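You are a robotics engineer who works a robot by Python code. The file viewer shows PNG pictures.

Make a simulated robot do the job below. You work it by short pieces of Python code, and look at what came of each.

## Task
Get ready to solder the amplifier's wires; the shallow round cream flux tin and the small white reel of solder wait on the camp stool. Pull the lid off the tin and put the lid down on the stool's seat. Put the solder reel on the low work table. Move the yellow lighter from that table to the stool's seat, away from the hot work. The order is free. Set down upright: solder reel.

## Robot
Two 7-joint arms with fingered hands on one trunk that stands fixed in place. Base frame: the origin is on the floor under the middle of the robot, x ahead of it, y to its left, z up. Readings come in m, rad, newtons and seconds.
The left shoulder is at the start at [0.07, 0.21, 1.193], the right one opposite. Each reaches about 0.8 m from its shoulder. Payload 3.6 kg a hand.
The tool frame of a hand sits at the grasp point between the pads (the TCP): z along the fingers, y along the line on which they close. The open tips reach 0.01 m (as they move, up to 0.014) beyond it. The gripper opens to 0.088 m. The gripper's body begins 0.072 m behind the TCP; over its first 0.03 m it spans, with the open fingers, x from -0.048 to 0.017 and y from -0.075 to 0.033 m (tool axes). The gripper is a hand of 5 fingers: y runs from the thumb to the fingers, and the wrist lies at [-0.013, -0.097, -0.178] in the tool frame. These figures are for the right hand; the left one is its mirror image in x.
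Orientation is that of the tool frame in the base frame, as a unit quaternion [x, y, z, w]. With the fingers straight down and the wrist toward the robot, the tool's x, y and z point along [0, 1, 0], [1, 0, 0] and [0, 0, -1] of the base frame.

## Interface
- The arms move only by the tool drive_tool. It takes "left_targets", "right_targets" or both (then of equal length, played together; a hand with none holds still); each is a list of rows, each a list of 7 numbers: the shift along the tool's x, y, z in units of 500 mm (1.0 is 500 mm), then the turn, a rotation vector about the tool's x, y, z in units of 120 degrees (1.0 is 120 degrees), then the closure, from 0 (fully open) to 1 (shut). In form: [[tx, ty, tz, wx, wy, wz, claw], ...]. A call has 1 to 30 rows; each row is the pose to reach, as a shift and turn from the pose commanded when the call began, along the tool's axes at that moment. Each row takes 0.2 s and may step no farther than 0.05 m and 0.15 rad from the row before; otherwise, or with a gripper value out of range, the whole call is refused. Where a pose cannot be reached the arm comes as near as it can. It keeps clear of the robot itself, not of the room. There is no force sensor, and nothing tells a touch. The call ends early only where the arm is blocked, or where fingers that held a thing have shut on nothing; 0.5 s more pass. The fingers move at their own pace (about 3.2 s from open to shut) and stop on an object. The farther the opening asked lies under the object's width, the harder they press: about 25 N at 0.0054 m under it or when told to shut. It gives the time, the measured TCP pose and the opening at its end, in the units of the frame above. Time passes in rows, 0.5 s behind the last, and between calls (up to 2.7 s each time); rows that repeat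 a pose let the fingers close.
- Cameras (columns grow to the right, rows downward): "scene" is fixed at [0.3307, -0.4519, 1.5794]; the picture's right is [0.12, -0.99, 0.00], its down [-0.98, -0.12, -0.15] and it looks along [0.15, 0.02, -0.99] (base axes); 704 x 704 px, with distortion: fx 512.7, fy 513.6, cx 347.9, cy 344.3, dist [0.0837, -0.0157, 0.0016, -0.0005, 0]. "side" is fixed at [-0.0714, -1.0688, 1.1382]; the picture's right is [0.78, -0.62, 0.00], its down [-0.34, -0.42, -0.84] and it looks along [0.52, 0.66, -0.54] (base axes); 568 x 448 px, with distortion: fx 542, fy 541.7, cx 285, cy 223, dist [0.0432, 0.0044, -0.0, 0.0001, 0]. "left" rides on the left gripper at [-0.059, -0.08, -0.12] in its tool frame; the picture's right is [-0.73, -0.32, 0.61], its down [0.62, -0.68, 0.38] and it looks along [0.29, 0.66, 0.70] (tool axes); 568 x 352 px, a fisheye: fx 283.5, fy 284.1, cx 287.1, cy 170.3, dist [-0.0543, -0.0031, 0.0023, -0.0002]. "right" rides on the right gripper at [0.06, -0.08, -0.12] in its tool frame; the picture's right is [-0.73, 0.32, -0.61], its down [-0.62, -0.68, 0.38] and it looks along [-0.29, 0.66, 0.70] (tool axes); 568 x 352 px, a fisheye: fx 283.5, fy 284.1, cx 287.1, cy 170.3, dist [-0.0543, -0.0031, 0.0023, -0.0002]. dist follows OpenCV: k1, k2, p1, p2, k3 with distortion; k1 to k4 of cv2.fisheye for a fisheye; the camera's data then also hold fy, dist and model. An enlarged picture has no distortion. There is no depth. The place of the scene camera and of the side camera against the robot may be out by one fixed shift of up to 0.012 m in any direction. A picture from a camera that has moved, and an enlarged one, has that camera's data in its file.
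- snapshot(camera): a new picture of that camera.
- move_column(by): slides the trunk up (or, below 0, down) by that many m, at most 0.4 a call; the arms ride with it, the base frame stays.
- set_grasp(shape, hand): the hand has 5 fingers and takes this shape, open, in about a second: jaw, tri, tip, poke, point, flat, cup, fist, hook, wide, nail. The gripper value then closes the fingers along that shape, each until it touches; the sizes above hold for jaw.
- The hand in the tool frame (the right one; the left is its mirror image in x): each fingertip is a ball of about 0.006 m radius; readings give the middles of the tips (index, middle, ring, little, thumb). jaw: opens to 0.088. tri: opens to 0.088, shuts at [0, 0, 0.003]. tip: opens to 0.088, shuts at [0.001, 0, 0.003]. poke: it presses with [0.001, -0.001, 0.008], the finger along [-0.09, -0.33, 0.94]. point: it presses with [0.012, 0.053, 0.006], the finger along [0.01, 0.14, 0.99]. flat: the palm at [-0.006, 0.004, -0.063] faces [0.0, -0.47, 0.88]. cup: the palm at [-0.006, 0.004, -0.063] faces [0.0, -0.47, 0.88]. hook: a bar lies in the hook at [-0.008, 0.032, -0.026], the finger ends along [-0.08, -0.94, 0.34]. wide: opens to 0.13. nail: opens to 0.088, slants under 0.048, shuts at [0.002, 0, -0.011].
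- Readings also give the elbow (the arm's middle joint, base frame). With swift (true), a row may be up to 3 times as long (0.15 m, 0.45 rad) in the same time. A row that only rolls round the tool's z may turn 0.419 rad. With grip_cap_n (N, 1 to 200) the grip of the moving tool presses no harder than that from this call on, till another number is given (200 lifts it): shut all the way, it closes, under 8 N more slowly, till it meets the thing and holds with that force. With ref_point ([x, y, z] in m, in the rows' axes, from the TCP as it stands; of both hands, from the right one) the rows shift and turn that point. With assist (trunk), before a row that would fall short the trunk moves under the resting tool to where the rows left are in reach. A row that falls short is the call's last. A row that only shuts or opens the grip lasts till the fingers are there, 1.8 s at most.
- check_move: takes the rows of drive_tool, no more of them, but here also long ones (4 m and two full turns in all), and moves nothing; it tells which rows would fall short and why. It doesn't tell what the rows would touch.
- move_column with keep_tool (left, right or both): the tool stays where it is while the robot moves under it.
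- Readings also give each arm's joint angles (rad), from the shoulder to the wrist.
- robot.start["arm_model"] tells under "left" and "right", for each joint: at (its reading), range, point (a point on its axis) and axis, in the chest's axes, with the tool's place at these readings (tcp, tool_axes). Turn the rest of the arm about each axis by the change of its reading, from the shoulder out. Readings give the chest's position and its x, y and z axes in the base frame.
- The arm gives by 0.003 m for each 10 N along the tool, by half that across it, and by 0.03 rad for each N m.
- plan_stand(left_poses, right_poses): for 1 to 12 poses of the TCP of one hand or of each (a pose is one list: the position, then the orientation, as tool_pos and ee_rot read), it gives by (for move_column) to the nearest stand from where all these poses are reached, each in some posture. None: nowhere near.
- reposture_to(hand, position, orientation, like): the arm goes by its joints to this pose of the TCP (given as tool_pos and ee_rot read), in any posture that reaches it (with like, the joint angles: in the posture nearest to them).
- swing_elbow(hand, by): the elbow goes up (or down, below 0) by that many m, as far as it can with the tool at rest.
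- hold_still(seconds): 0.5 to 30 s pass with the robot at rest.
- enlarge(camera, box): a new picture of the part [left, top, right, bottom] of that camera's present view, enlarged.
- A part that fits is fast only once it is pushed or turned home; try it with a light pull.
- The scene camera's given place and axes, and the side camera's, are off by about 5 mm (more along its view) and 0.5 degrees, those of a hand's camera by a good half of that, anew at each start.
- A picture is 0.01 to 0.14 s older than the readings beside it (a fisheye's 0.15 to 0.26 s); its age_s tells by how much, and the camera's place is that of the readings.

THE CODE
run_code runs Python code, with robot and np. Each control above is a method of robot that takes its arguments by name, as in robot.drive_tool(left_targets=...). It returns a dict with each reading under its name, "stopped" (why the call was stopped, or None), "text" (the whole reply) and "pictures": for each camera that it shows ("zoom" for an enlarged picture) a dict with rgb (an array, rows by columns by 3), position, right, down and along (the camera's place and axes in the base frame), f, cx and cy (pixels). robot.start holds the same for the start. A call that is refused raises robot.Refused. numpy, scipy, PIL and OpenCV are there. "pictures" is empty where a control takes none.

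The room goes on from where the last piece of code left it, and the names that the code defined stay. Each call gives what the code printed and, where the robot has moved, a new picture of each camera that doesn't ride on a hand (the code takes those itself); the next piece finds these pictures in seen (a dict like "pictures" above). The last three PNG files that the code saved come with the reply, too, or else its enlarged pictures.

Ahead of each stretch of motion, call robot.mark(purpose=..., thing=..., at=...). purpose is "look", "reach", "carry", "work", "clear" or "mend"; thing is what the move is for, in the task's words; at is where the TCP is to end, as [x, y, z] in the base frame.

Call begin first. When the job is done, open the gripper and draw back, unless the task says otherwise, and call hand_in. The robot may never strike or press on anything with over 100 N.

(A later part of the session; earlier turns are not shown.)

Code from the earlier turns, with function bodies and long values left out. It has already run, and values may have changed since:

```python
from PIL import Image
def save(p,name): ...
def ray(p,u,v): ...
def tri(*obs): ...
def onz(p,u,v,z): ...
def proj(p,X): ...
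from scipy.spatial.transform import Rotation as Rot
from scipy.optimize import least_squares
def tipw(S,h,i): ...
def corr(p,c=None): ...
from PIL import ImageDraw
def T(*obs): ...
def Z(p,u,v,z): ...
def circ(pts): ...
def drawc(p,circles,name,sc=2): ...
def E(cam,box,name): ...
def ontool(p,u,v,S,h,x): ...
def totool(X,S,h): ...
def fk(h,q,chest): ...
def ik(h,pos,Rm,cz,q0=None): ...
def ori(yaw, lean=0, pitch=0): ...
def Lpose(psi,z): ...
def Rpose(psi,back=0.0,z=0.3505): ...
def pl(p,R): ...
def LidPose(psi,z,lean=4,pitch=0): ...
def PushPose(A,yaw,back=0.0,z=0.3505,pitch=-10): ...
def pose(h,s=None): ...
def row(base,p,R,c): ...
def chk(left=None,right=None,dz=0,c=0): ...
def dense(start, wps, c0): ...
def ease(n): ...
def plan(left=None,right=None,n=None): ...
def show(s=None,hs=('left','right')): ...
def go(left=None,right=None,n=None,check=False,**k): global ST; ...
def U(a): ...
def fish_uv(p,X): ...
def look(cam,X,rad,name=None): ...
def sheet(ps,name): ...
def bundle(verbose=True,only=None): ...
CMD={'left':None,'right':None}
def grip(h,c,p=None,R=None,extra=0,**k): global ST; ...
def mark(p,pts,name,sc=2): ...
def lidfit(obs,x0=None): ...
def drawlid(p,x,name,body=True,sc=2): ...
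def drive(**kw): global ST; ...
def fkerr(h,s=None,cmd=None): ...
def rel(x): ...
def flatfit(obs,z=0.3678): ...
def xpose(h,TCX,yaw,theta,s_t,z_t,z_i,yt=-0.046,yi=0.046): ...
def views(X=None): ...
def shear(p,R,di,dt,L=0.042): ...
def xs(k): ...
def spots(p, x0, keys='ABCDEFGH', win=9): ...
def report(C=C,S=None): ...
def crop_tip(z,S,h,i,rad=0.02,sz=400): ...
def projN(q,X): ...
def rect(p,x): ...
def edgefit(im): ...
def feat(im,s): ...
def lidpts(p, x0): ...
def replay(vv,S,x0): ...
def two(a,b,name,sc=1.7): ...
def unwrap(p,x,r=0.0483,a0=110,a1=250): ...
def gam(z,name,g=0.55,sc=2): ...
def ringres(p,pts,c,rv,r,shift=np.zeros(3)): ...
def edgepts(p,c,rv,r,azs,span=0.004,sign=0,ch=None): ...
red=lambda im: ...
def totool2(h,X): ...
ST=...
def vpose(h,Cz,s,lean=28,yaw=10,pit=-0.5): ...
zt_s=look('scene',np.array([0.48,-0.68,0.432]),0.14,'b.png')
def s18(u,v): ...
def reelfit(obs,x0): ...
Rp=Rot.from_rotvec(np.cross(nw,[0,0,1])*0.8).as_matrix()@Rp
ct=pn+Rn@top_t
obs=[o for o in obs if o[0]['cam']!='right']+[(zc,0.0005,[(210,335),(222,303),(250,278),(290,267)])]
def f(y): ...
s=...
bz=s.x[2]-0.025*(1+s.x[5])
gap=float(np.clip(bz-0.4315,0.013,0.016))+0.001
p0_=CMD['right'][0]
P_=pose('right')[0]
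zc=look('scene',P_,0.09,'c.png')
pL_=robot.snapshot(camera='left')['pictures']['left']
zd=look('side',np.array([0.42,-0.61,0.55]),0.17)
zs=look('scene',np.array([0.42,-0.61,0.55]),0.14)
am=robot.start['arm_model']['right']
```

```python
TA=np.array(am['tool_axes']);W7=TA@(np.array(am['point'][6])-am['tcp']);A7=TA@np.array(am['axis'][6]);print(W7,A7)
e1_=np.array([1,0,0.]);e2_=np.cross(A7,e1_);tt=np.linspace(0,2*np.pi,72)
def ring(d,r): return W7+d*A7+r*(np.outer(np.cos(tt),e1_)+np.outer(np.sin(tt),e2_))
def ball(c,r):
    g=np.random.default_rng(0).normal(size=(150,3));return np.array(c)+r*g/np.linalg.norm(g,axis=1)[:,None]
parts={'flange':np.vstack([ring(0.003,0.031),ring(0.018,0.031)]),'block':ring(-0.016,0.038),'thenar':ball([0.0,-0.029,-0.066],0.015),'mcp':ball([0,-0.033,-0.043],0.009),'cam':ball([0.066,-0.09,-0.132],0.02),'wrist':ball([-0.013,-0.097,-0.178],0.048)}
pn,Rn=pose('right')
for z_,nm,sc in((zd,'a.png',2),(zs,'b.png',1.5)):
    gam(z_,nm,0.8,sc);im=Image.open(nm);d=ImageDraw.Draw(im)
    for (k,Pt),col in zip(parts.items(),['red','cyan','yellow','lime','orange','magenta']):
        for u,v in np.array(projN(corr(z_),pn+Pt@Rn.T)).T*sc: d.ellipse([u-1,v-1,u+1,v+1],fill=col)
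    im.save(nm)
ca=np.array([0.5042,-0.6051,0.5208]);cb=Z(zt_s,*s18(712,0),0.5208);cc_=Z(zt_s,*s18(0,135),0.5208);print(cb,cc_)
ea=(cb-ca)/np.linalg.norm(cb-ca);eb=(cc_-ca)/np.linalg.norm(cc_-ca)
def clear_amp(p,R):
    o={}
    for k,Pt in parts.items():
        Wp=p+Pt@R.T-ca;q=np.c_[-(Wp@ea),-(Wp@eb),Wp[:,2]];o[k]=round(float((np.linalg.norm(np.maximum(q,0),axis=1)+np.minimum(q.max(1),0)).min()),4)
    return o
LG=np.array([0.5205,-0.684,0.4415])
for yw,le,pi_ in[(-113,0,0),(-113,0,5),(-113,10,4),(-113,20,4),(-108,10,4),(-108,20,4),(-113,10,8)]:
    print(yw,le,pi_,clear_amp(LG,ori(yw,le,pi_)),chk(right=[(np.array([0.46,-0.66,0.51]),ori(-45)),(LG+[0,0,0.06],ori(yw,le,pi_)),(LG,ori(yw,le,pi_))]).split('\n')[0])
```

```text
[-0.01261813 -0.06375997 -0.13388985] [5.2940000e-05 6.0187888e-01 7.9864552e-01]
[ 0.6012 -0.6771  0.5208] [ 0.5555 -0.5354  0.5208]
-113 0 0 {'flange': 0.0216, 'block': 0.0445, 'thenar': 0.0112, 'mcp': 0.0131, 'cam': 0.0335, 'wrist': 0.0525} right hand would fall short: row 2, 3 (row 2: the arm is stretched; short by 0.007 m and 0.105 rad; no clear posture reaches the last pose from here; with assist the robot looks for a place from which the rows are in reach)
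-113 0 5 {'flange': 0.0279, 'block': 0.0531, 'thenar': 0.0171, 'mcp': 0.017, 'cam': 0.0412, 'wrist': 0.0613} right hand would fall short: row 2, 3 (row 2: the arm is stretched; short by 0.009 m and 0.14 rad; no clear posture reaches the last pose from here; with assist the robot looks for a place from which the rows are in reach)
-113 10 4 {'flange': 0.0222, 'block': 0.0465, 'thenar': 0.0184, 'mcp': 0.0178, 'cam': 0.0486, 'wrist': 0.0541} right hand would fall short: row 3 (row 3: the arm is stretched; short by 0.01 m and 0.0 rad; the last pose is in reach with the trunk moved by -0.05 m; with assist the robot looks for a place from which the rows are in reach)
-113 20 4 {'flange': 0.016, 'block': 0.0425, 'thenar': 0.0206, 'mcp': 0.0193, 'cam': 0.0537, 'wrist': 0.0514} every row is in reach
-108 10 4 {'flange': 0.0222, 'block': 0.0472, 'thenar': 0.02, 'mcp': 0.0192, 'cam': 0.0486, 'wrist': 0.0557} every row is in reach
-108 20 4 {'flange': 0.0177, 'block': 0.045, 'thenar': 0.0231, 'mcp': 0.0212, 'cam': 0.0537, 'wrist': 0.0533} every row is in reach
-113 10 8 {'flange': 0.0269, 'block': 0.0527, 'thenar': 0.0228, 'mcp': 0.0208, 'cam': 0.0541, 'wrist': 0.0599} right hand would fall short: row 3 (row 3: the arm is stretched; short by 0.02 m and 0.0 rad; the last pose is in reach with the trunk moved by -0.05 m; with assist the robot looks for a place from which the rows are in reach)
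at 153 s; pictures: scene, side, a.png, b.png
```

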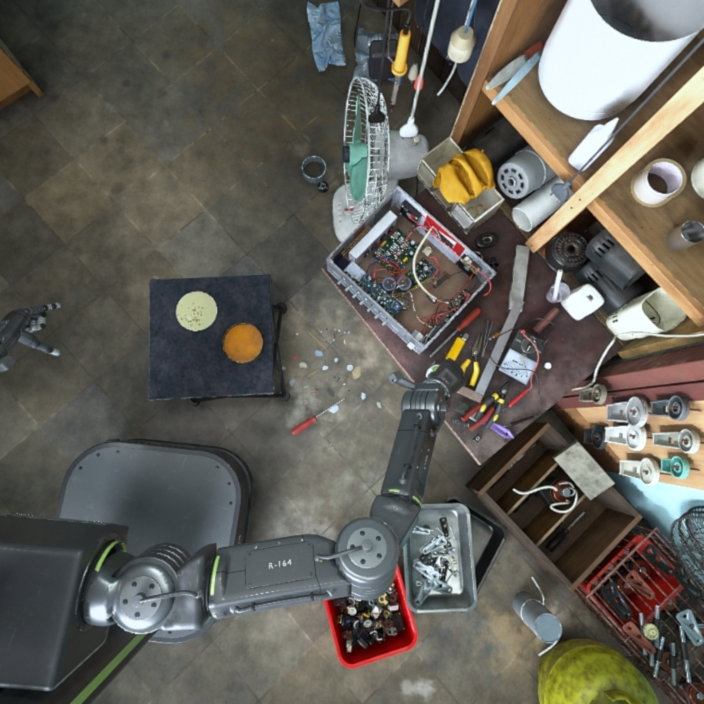

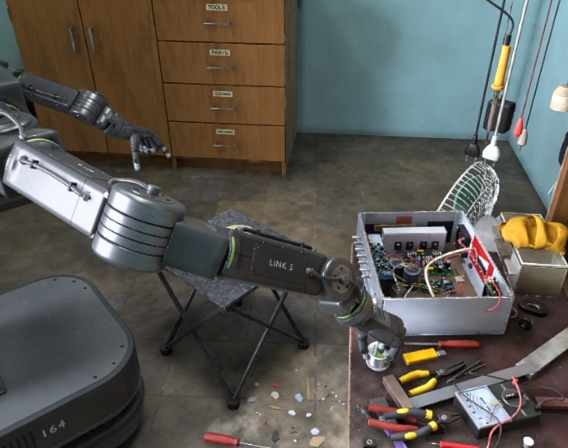

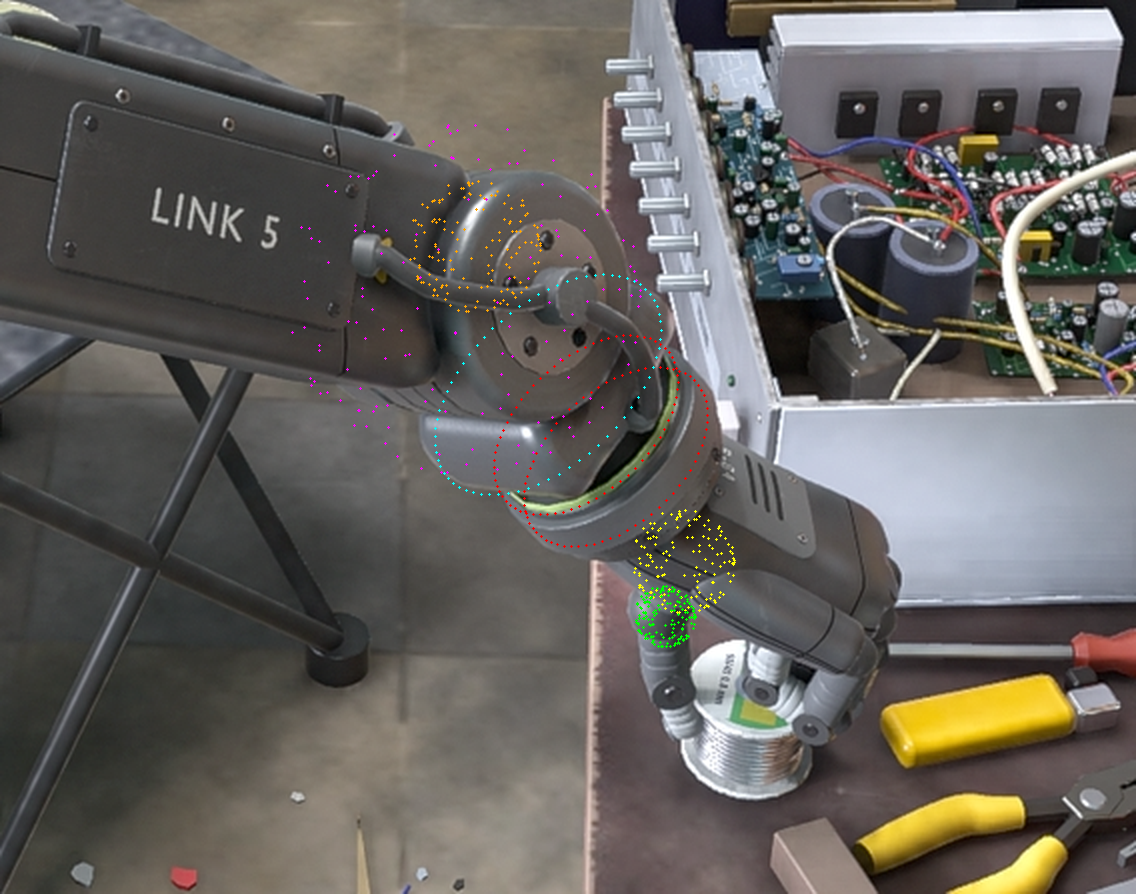

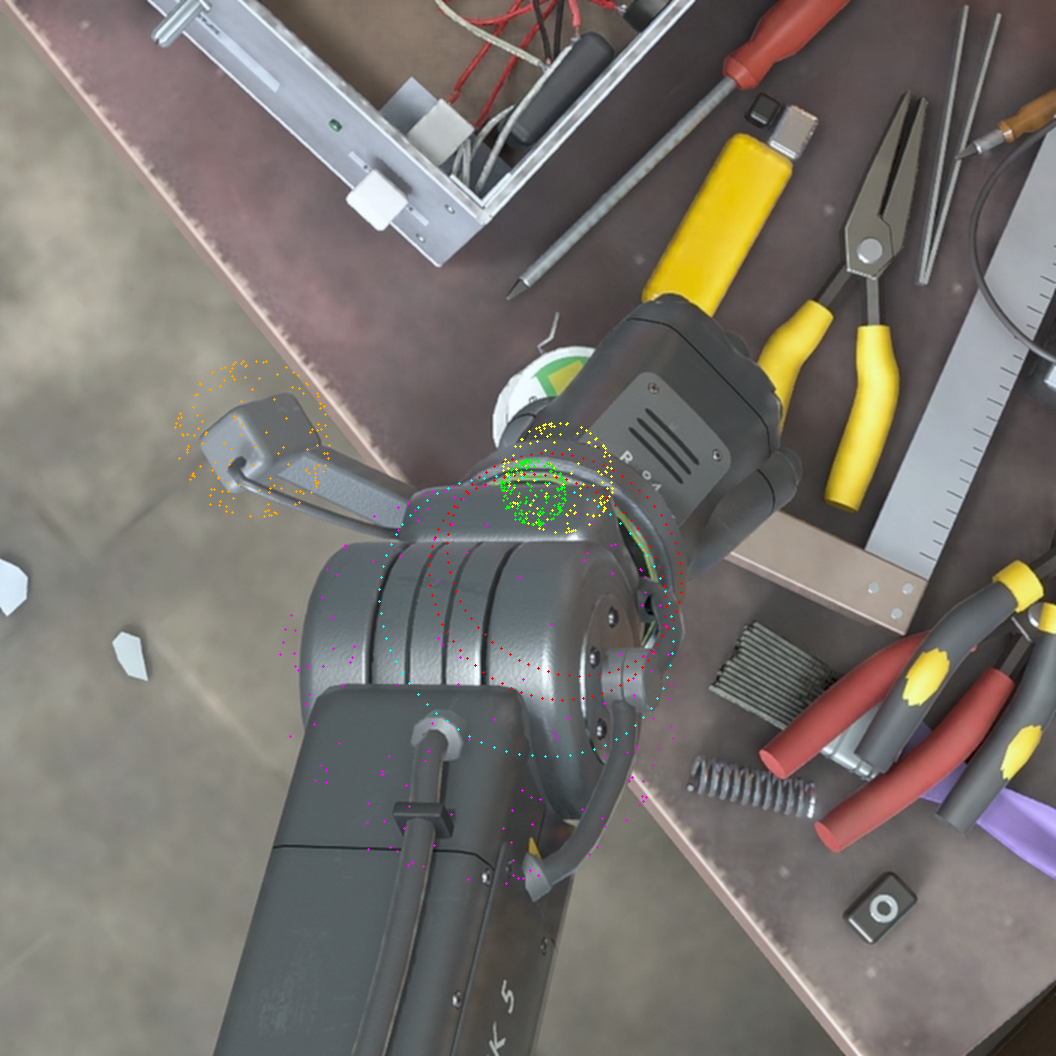

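```python
parts['flange']=np.vstack([ring(0.005,0.031),ring(0.025,0.031)])
parts['thumb']=np.vstack([ball([0,-0.026,0.003],0.008),ball([0,-0.034,-0.014],0.009)])
LG=np.array([0.5195,-0.6850,0.4405]);RLg=ori(-109,14,2)
p0_=CMD['right'][0];ty=Rp[:,1]
way=[(np.array([0.49,-0.675,0.512]),ori(-72,7,1),0.55),(LG+[-0.002,-0.002,0.055],ori(-104,13,2),0.64),(LG+[0,0,0.022],RLg,0.64,2)]
T_,fn=dense((p0_-0.003*ty+[0,0,0.055],Rp),way,0.4);tail=np.array([0.487,-0.633,0.487])
for s_ in np.linspace(0,1,9):
    p,R,c=fn(s_);o=clear_amp(p,R);print(p.round(3),min(o.items(),key=lambda t:t[1]),'tail',np.linalg.norm(p+parts['thumb']@R.T-tail,axis=1).min().round(3))
robot.mark(purpose='clear',thing='solder reel',at=(p0_+[0,0,0.055]).round(4).tolist())
drive(right=[(p0_,Rp,0.4),(p0_-0.003*ty+[0,0,0.006],Rp,0.4),(p0_-0.003*ty+[0,0,0.025],Rp,0.4),(p0_-0.003*ty+[0,0,0.055],Rp,0.4)])
zd=look('side',np.array([0.49,-0.66,0.46]),0.1);gam(zd,'a.png',0.9)
za=look('right',np.array([0.49,-0.665,0.44]),0.08);gam(za,'b.png',0.9)
```

```text
[ 0.46  -0.65   0.503] ('thumb', 0.0622) tail 0.041
[ 0.469 -0.659  0.508] ('thumb', 0.0538) tail 0.031
[ 0.479 -0.667  0.511] ('thumb', 0.0463) tail 0.024
[ 0.488 -0.674  0.512] ('thumb', 0.039) tail 0.021
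[ 0.498 -0.679  0.511] ('thumb', 0.033) tail 0.022
[ 0.508 -0.684  0.506] ('thumb', 0.0269) tail 0.029
[ 0.516 -0.687  0.499] ('thumb', 0.0214) tail 0.037
[ 0.519 -0.687  0.488] ('thumb', 0.0184) tail 0.037
[ 0.519 -0.685  0.462] ('thumb', 0.0157) tail 0.037
t 155.8 stopped None chest [0.0022, -0.0008, 0.7857]
right [0.4572, -0.6499, 0.5034] [0.906, 0.424, 0.012, 0.004] open 0.0528 q [1.702, 1.543, -2.053, 1.367, 1.178, -0.679, 0.799] elbow [0.1069, -0.5152, 0.7798]
   err mm [-2.5  0.1  0.8] rot [-0.002  0.001  0.003]
   tips tool [[0.0005, 0.0316, 0.0023], [-0.0067, -0.0028, -0.0399], [-0.0205, -0.006, -0.0463], [-0.0297, -0.0075, -0.0516], [-0.0007, -0.0329, 0.0031]]
   tips world [[0.4818, -0.6698, 0.5017], [0.4498, -0.6534, 0.5431], [0.4383, -0.6619, 0.5492], [0.4311, -0.668, 0.5543], [0.4316, -0.6293, 0.4997]]
at 156 s; pictures: scene, side, a.png, b.png
```

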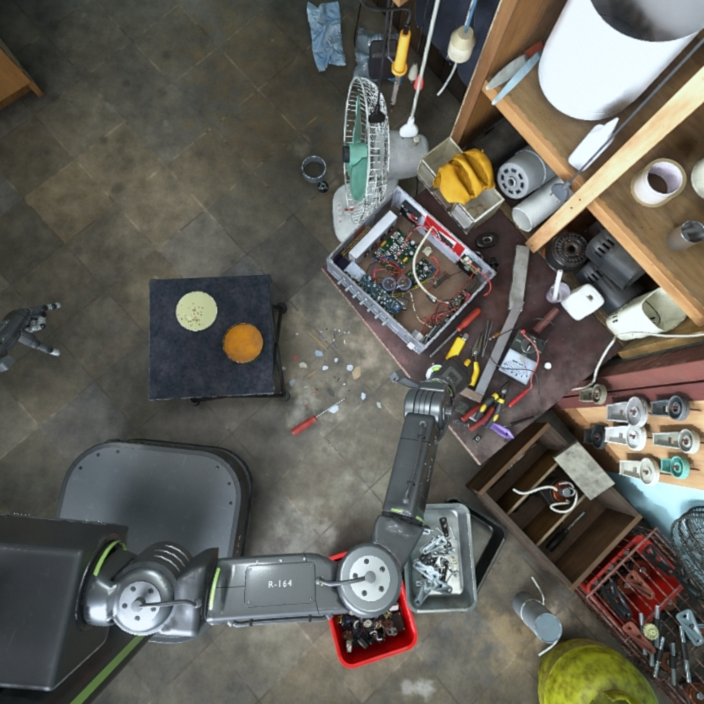

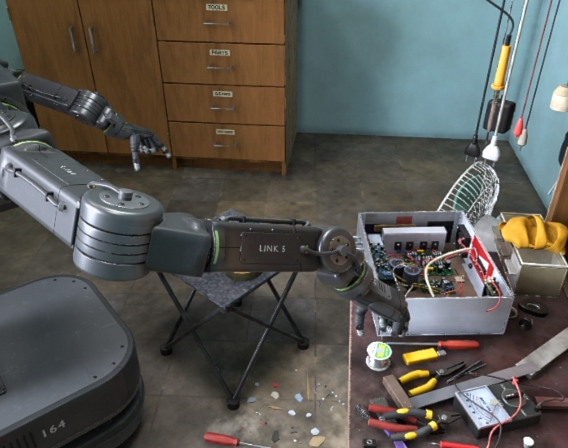

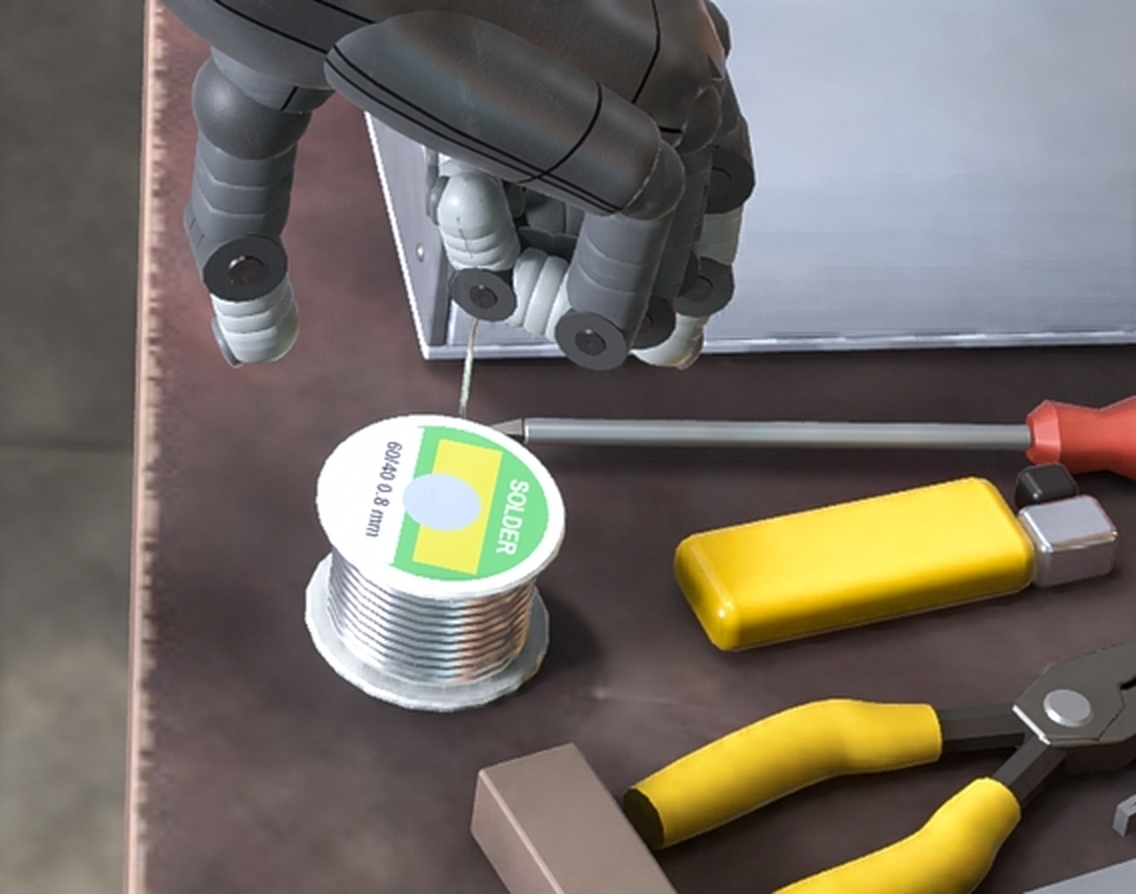

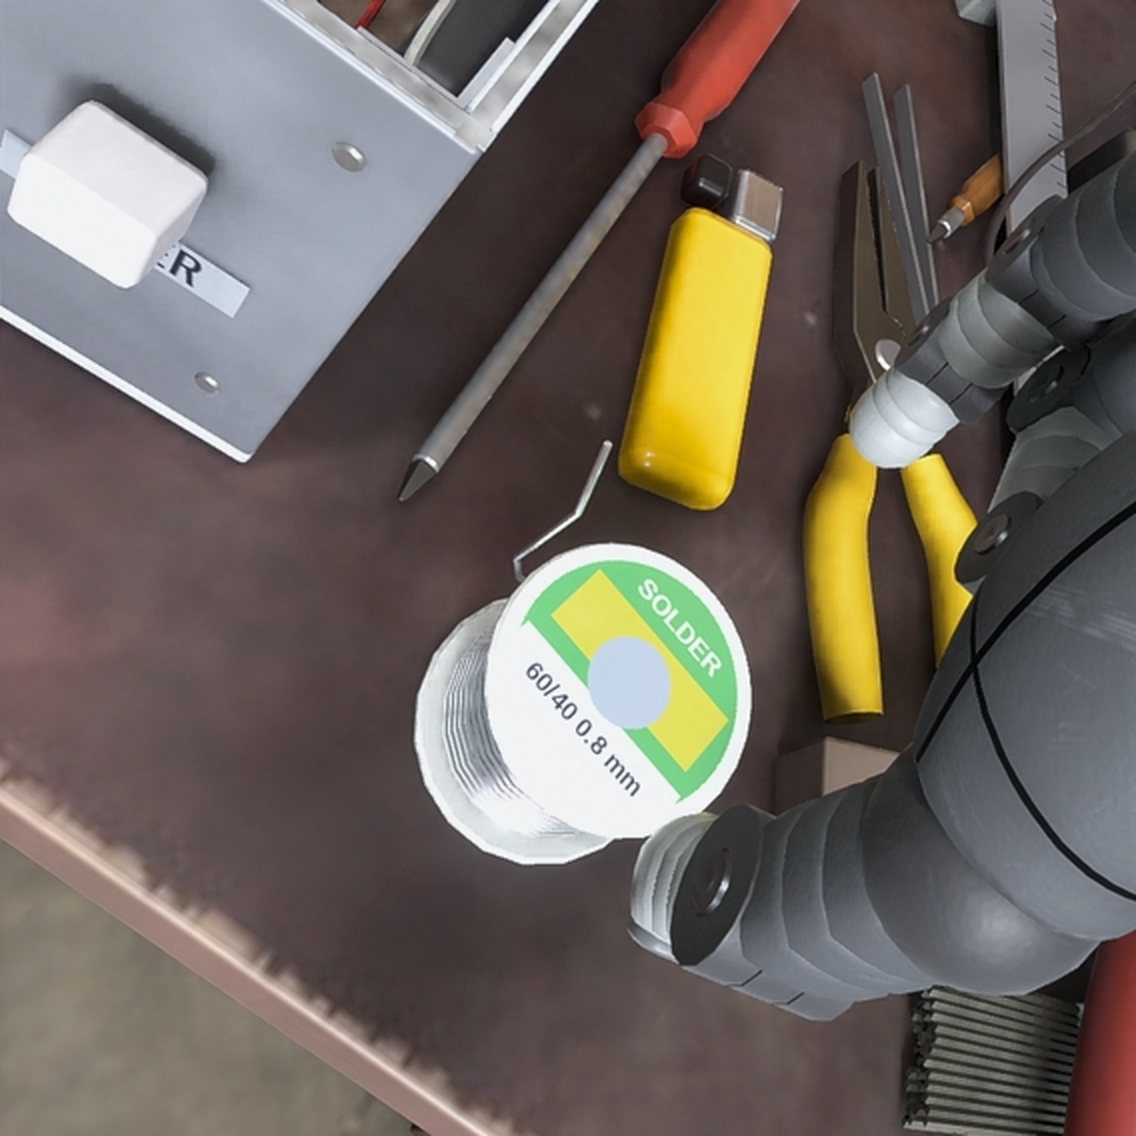

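```python
zs=look('scene',np.array([0.62,-0.56,0.52]),0.14,'a.png');zd=look('side',np.array([0.62,-0.56,0.52]),0.17,'b.png')
for z_,nm in((zs,'a.png'),(zd,'b.png')): gam(z_,nm,1,2)
for s_ in (0,0.25,0.5,0.75,1):
    p,R,c=fn(s_);print((p+R@[0.066,-0.09,-0.132]).round(3),(p+R@[-0.013,-0.097,-0.178]).round(3))
print((LG+RLg@[0.066,-0.09,-0.132]).round(3),(LG+RLg@[-0.013,-0.097,-0.178]).round(3),clear_amp(LG,RLg))
```

```text
[ 0.43  -0.542  0.634] [ 0.372 -0.598  0.679]
[ 0.481 -0.562  0.648] [ 0.406 -0.597  0.687]
[ 0.527 -0.584  0.653] [ 0.442 -0.593  0.687]
[ 0.566 -0.608  0.645] [ 0.481 -0.588  0.673]
[ 0.578 -0.615  0.61 ] [ 0.496 -0.581  0.635]
[ 0.578 -0.615  0.588] [ 0.496 -0.581  0.613] {'flange': 0.0105, 'block': 0.0416, 'thenar': 0.0202, 'mcp': 0.0197, 'cam': 0.0471, 'wrist': 0.0506, 'thumb': 0.0157}
at 156 s; pictures: a.png, b.png
```

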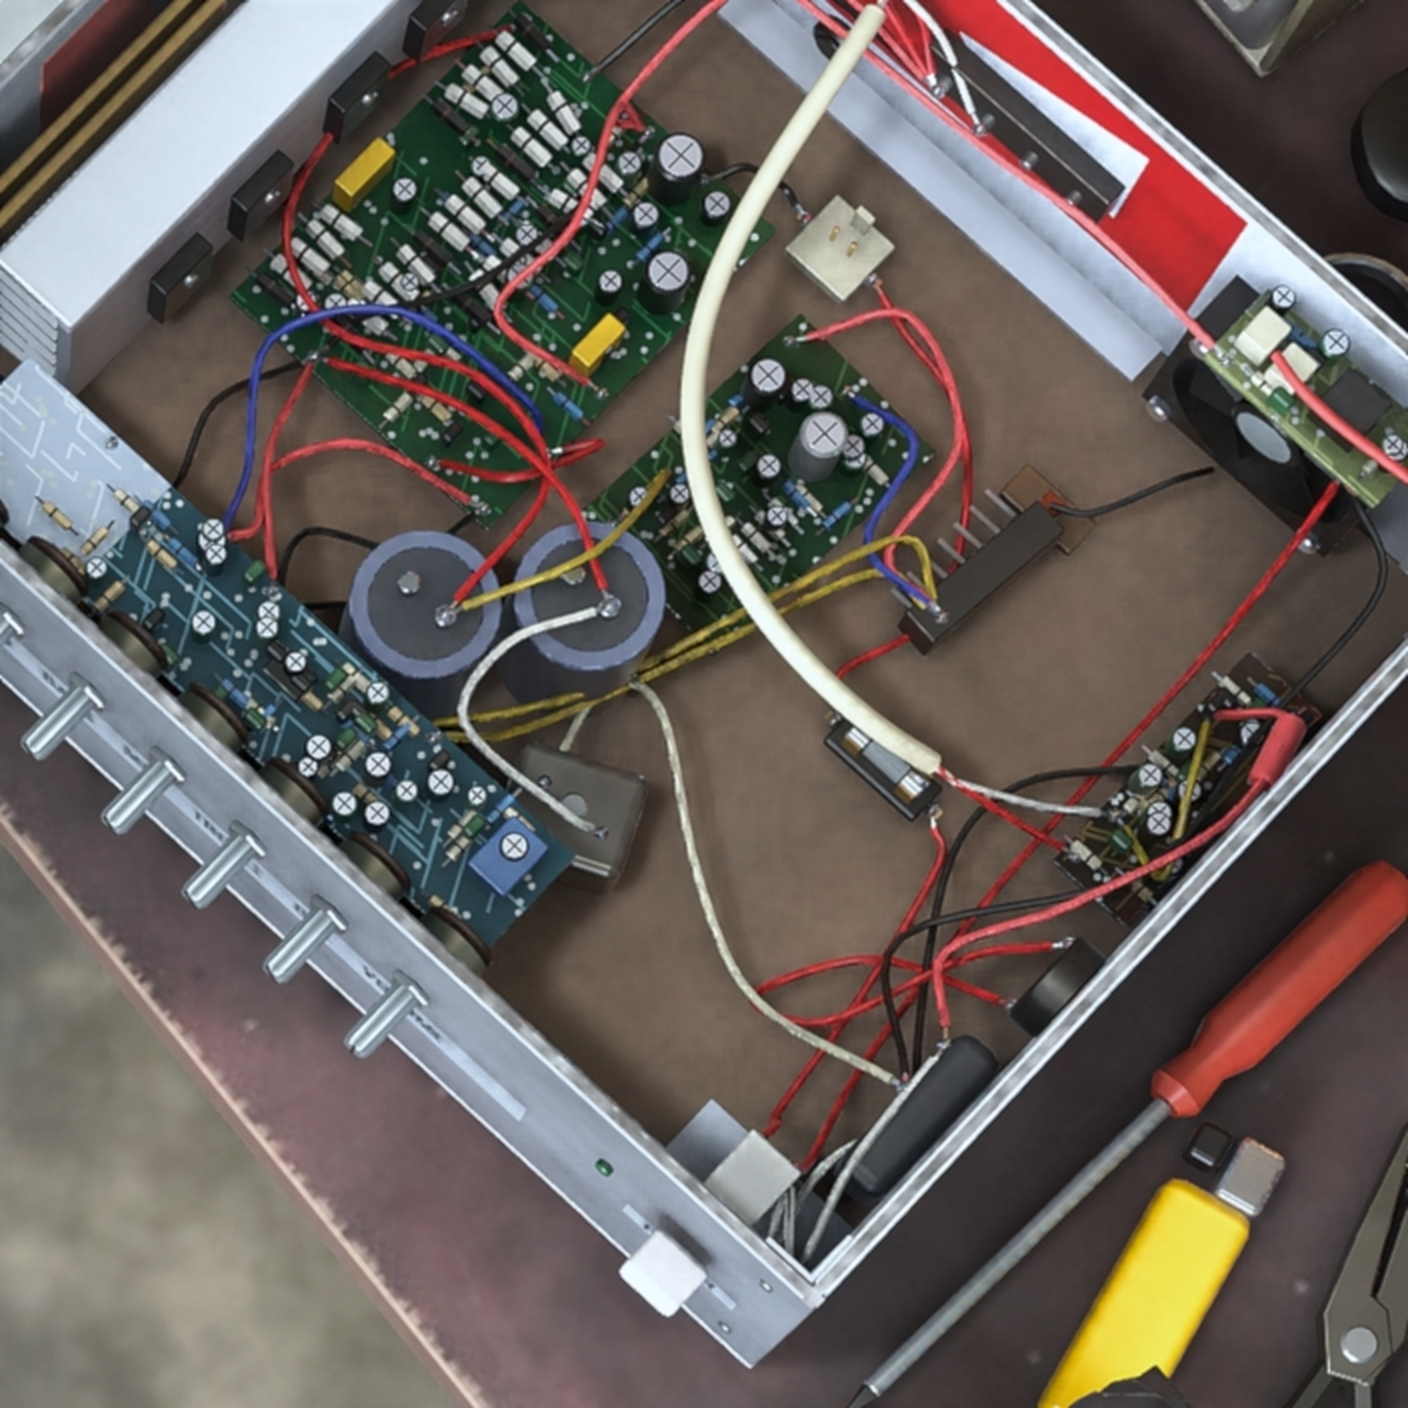

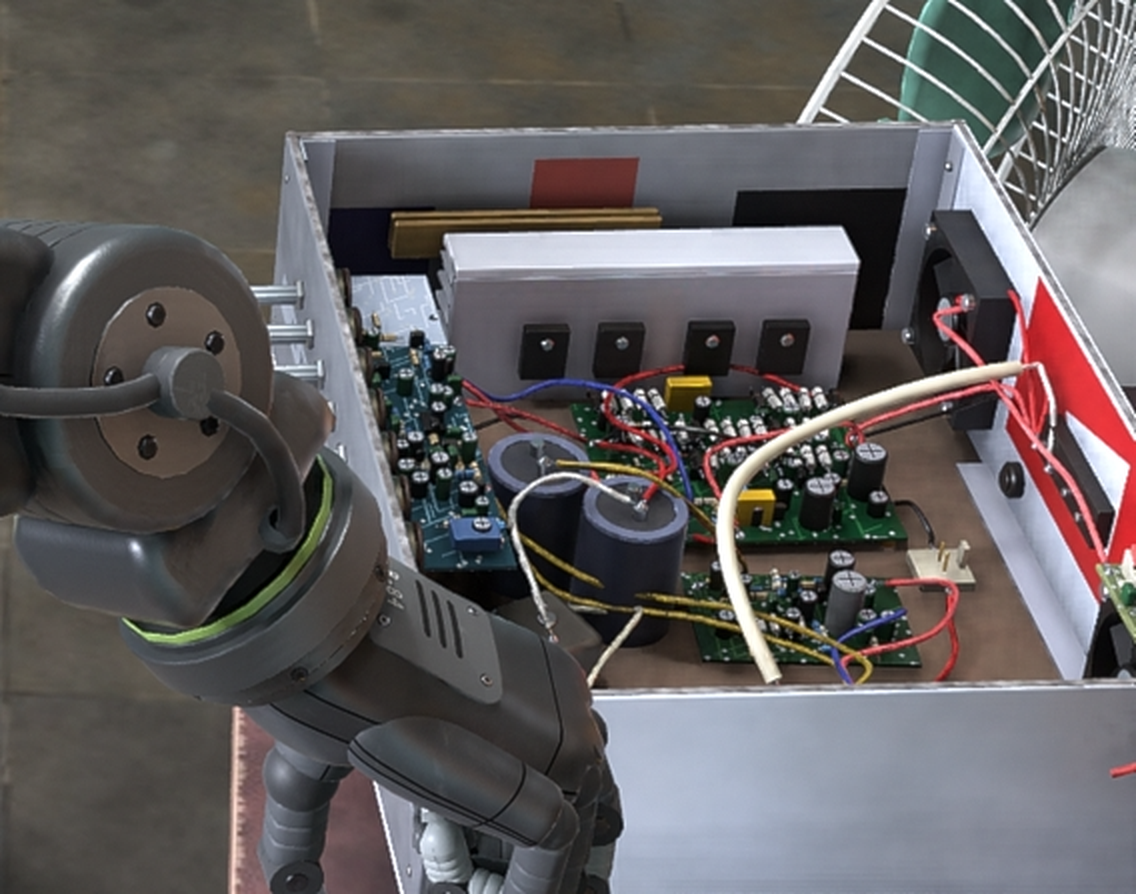

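```python
RLg=ori(-108,12,3);print(clear_amp(LG,RLg))
way=[(np.array([0.49,-0.675,0.512]),ori(-72,6,1),0.55),(LG+[-0.002,-0.002,0.055],ori(-104,12,3),0.64),(LG+[0,0,0.018],RLg,0.64,2)]
robot.mark(purpose='reach',thing='yellow lighter',at=LG.tolist())
go(right=way,grip_cap_n=8)
S51=ST;zd=look('side',LG+[0,0,0.01],0.07);gam(zd,'a.png',0.9)
za=look('right',LG+[0.005,0,0.005],0.06);gam(za,'b.png',0.8)
zs=look('scene',LG,0.07);gam(zs,'c.png',0.9,1.5)
```

```text
{'flange': 0.0133, 'block': 0.044, 'thenar': 0.0209, 'mcp': 0.0203, 'cam': 0.0474, 'wrist': 0.0533, 'thumb': 0.016}
t 158.7 stopped None chest [0.0025, -0.0006, 0.788]
right [0.5186, -0.6819, 0.4598] [0.982, -0.158, 0.107, -0.008] open 0.0332 q [1.384, 0.974, -1.972, 0.621, 1.292, -1.021, 1.873] elbow [0.2603, -0.448, 0.7443]
   err mm [-0.9  3.1  1.3] rot [-0.003  0.001  0.   ]
   tips tool [[-0.0004, 0.0224, 0.0028], [-0.0067, -0.0028, -0.0399], [-0.0205, -0.006, -0.0463], [-0.0307, -0.0067, -0.0523], [0.0004, -0.0229, 0.0022]]
   tips world [[0.5119, -0.7031, 0.4559], [0.5048, -0.6764, 0.4975], [0.4916, -0.669, 0.5011], [0.4811, -0.665, 0.5049], [0.5265, -0.6603, 0.4589]]
at 159 s; pictures: scene, side, a.png, b.png, c.png
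```

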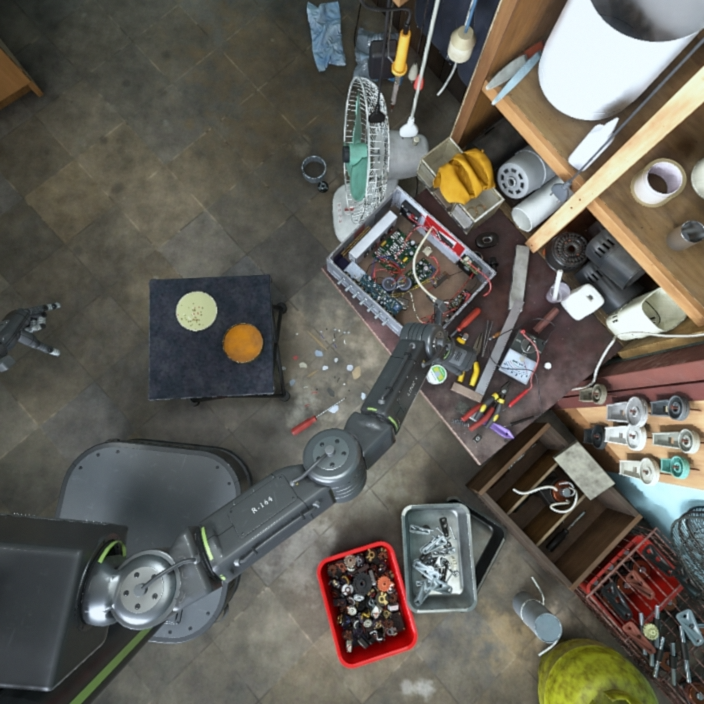

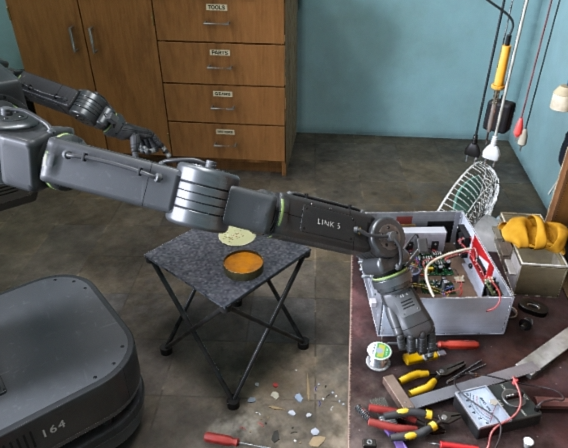

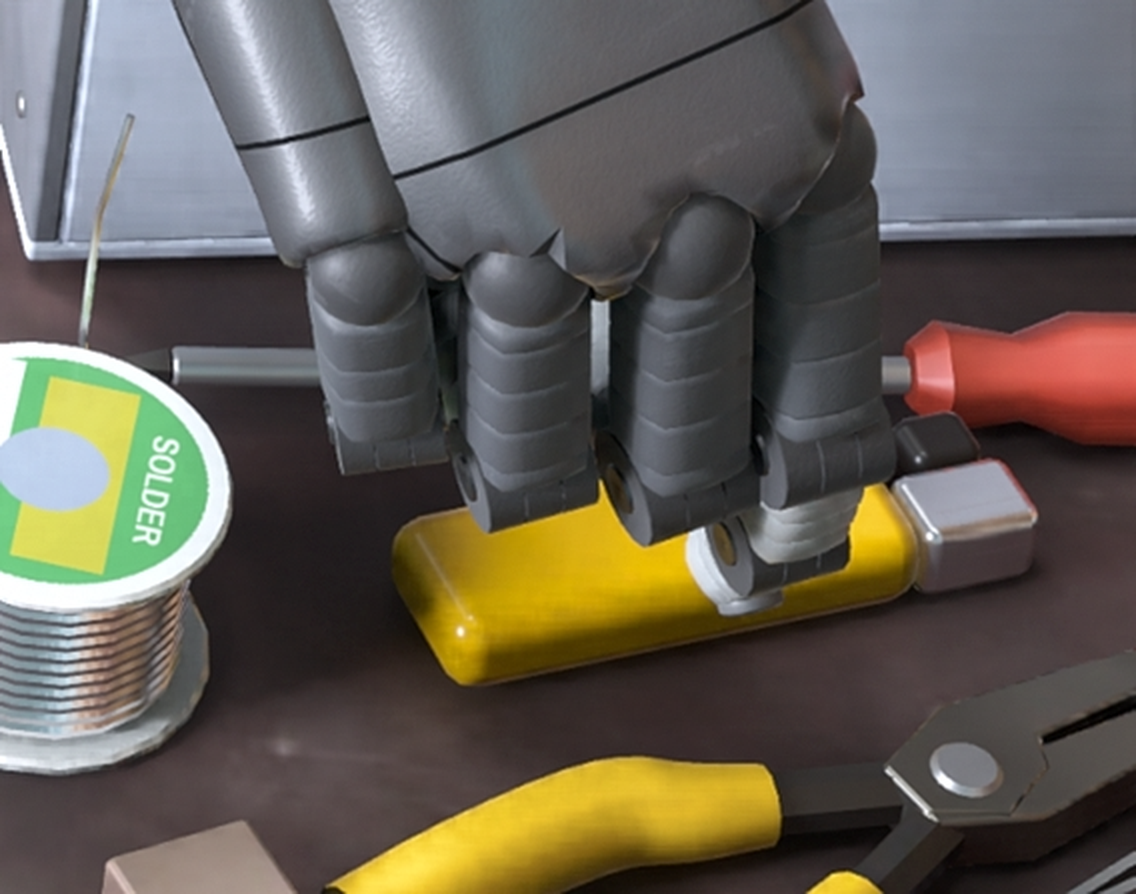

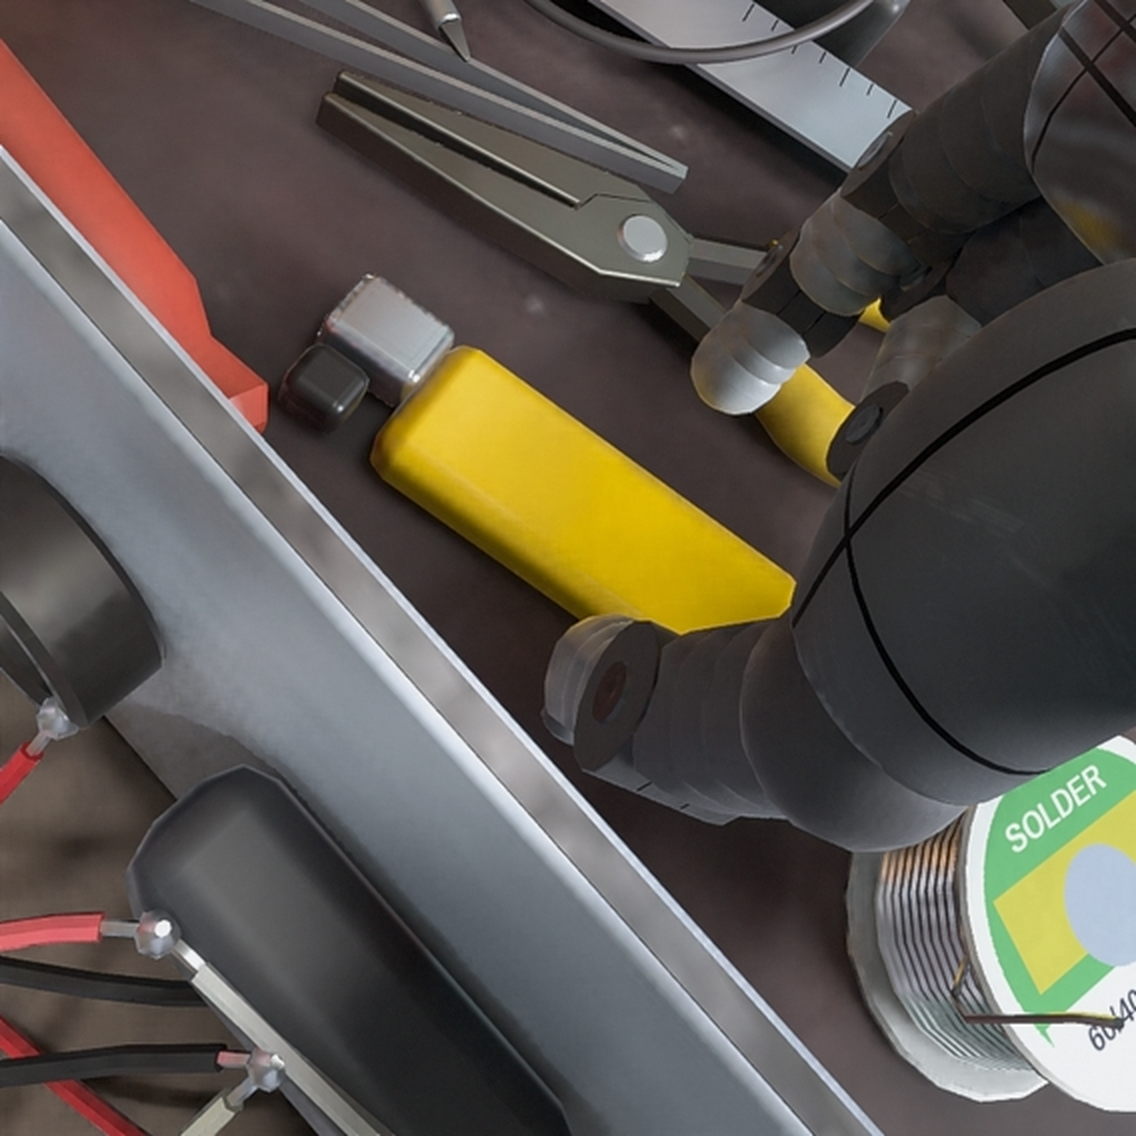

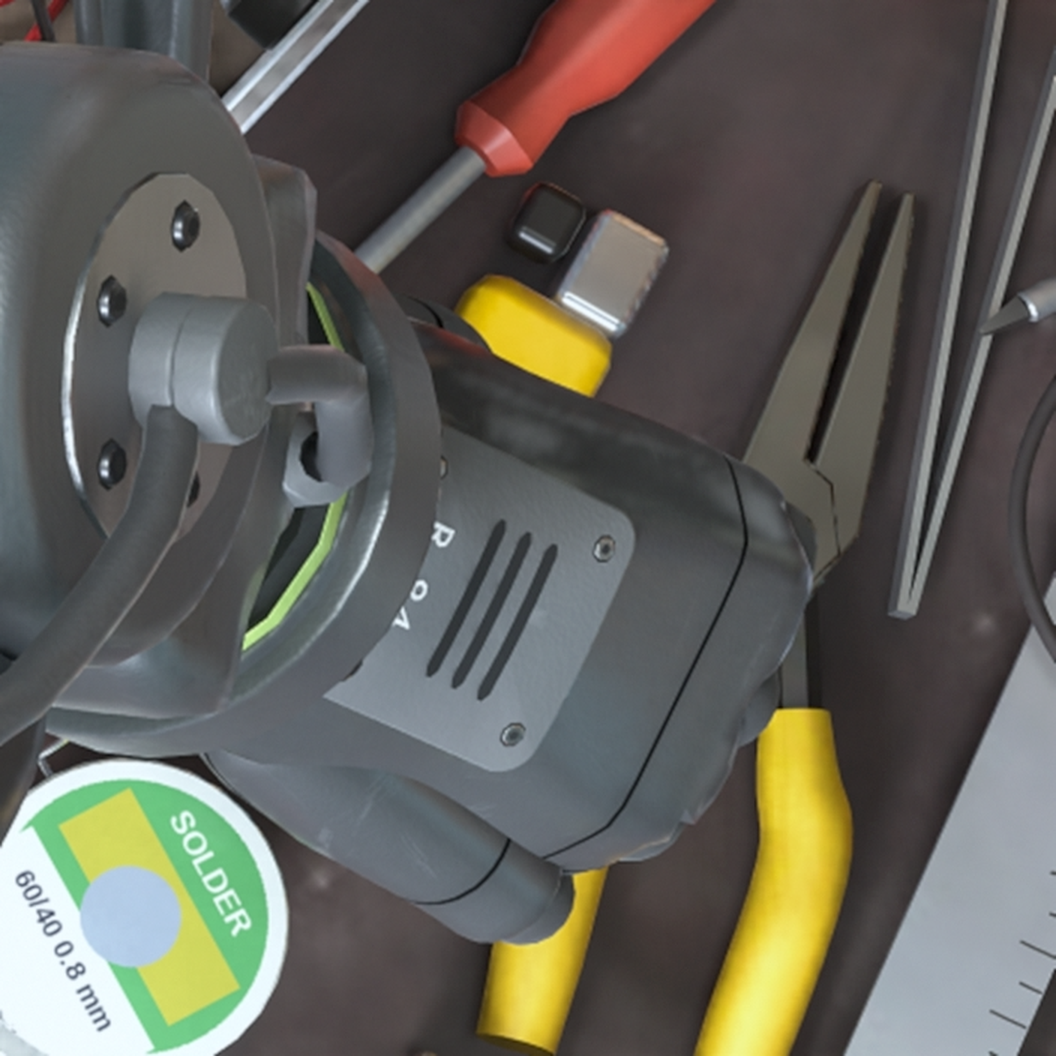

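```python
h2=lambda u,v:((u+.5)/2-.5,(v+.5)/2-.5);h15=lambda u,v:((u+.5)/1.5-.5,(v+.5)/1.5-.5)
for nm,o in dict(pivot=[(za,*h2(642,238)),(zd,*h2(966,769))],head=[(za,*h2(373,277)),(zd,*h2(1036,513))],head_s=[(zs,*h15(667,245)),(zd,*h2(1036,513))],head_rs=[(zs,*h15(667,245)),(za,*h2(373,277))],index=[(za,*h2(735,373)),(zd,*h2(733,562))],tail=[(za,*h2(1120,1022)),(zd,*h2(130,117))]).items(): print(nm,T(*o))
for zz in (0.436,0.434):
    cs_=[Z(za,*h2(*q),zz+0.003) for q in [(475,348),(795,585)]]+[Z(za,*h2(*q),zz-0.003) for q in [(380,478),(575,615)]]
    print([c.round(4) for c in cs_]);ax=cs_[0]-cs_[1];ax/=np.linalg.norm(ax);nl=np.array([-ax[1],ax[0],0]);pn=pose('right')[0]
    print(np.degrees(np.arctan2(ax[1],ax[0])),[round((c-pn)@nl,4) for c in cs_],'thumb',round((Z(za,*h2(592,668),0.4565)-pn)@nl,4),'index',round((Z(za,*h2(735,373),0.454)-pn)@nl,4))
# gaps (scene frame)
sd0,sd1=np.array([0.4964,-0.6256]),Z(zs,*h15(470,162),0.438)[:2];es=(sd1-sd0)/np.linalg.norm(sd1-sd0);ns=np.array([es[1],-es[0]])
for g in ([0.5195,-0.6835],[0.517,-0.6825]):
    g=np.array(g);th=g+0.0225*U(72)[:2];ix=g-0.0225*U(72)[:2];print('thumb-shaft axis',(th-sd0)@ns,'index-pliers',np.linalg.norm(ix-Z(zt_s,*s18(757,528),0.438)[:2]),np.linalg.norm(ix-Z(zt_s,*s18(710,568),0.438)[:2]))
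```

```text
pivot (array([ 0.5236, -0.7287,  0.4388]), [0.0012, 0.0012])
head (array([ 0.5596, -0.7097,  0.4404]), [0.0014, 0.0014])
head_s (array([ 0.56  , -0.711 ,  0.4415]), [0.0, 0.0])
head_rs (array([ 0.5595, -0.7106,  0.4387]), [0.0014, 0.0014])
index (array([ 0.514 , -0.7012,  0.4554]), [0.0006, 0.0006])
tail (array([ 0.4867, -0.6313,  0.4872]), [0.0003, 0.0003])
[array([ 0.5437, -0.7032,  0.439 ]), array([ 0.4957, -0.6813,  0.439 ]), array([ 0.5511, -0.6854,  0.433 ]), array([ 0.5236, -0.6734,  0.433 ])]
-24.524842885990378 [np.float64(-0.009), np.float64(-0.009), np.float64(0.0103), np.float64(0.0098)] thumb 0.023 index -0.0202
[array([ 0.5434, -0.7042,  0.437 ]), array([ 0.4947, -0.682 ,  0.437 ]), array([ 0.5509, -0.6861,  0.431 ]), array([ 0.523, -0.674,  0.431])]
-24.505972764018864 [np.float64(-0.01), np.float64(-0.01), np.float64(0.0096), np.float64(0.009)] thumb 0.023 index -0.0202
thumb-shaft axis 0.009055801120653443 index-pliers 0.011124356304086126 0.01584711767417255
thumb-shaft axis 0.009874010583728084 index-pliers 0.010957562311671387 0.013384618306585097
at 159 s; pictures: none, as the robot has not moved
```

```python
p0_=CMD['right'][0];pg=p0_-0.0007*nl+[-0.0005,0,-0.0195];RLg=ori(-110,12,1)
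print(clear_amp(pg+[0,0.003,0.002],RLg))
rows_=[(p0_+(pg-p0_)*k,ori(-108-2*k,12,3-2*k),0.69) for k in (0.15,0.5,0.82,1)]
t_=robot.check_move(right_targets=[row(CMD['right'],*r_) for r_ in rows_])['text'];print(t_.split('\n')[0])
if t_.startswith('every'): drive(right=rows_)
S52=ST;zd=look('side',LG+[0,0,0.01],0.07);gam(zd,'a.png',0.9)
za=look('right',LG+[0.005,0,0.005],0.06);gam(za,'b.png',0.8)
```

```text
{'flange': 0.011, 'block': 0.0412, 'thenar': 0.0166, 'mcp': 0.0168, 'cam': 0.0448, 'wrist': 0.0502, 'thumb': 0.0136}
every row is in reach
t 160.1 stopped None chest [0.0024, -0.0004, 0.7881]
right [0.5179, -0.6834, 0.4408] [0.979, -0.173, 0.105, 0.01] open 0.0256 q [1.309, 0.904, -1.962, 0.51, 1.299, -1.0, 1.894] elbow [0.2705, -0.4347, 0.7222]
   err mm [-0.8  2.2  1.8] rot [-0.001 -0.001  0.001]
   tips tool [[-0.0004, 0.0191, 0.0035], [-0.0067, -0.0028, -0.0399], [-0.0205, -0.006, -0.0463], [-0.0307, -0.0067, -0.0523], [-0.0003, -0.02, 0.0031]]
   tips world [[0.5117, -0.7014, 0.437], [0.5046, -0.6763, 0.4785], [0.4918, -0.6683, 0.4819], [0.4814, -0.6638, 0.4856], [0.5251, -0.6647, 0.438]]
at 160 s; pictures: scene, side, a.png, b.png
```

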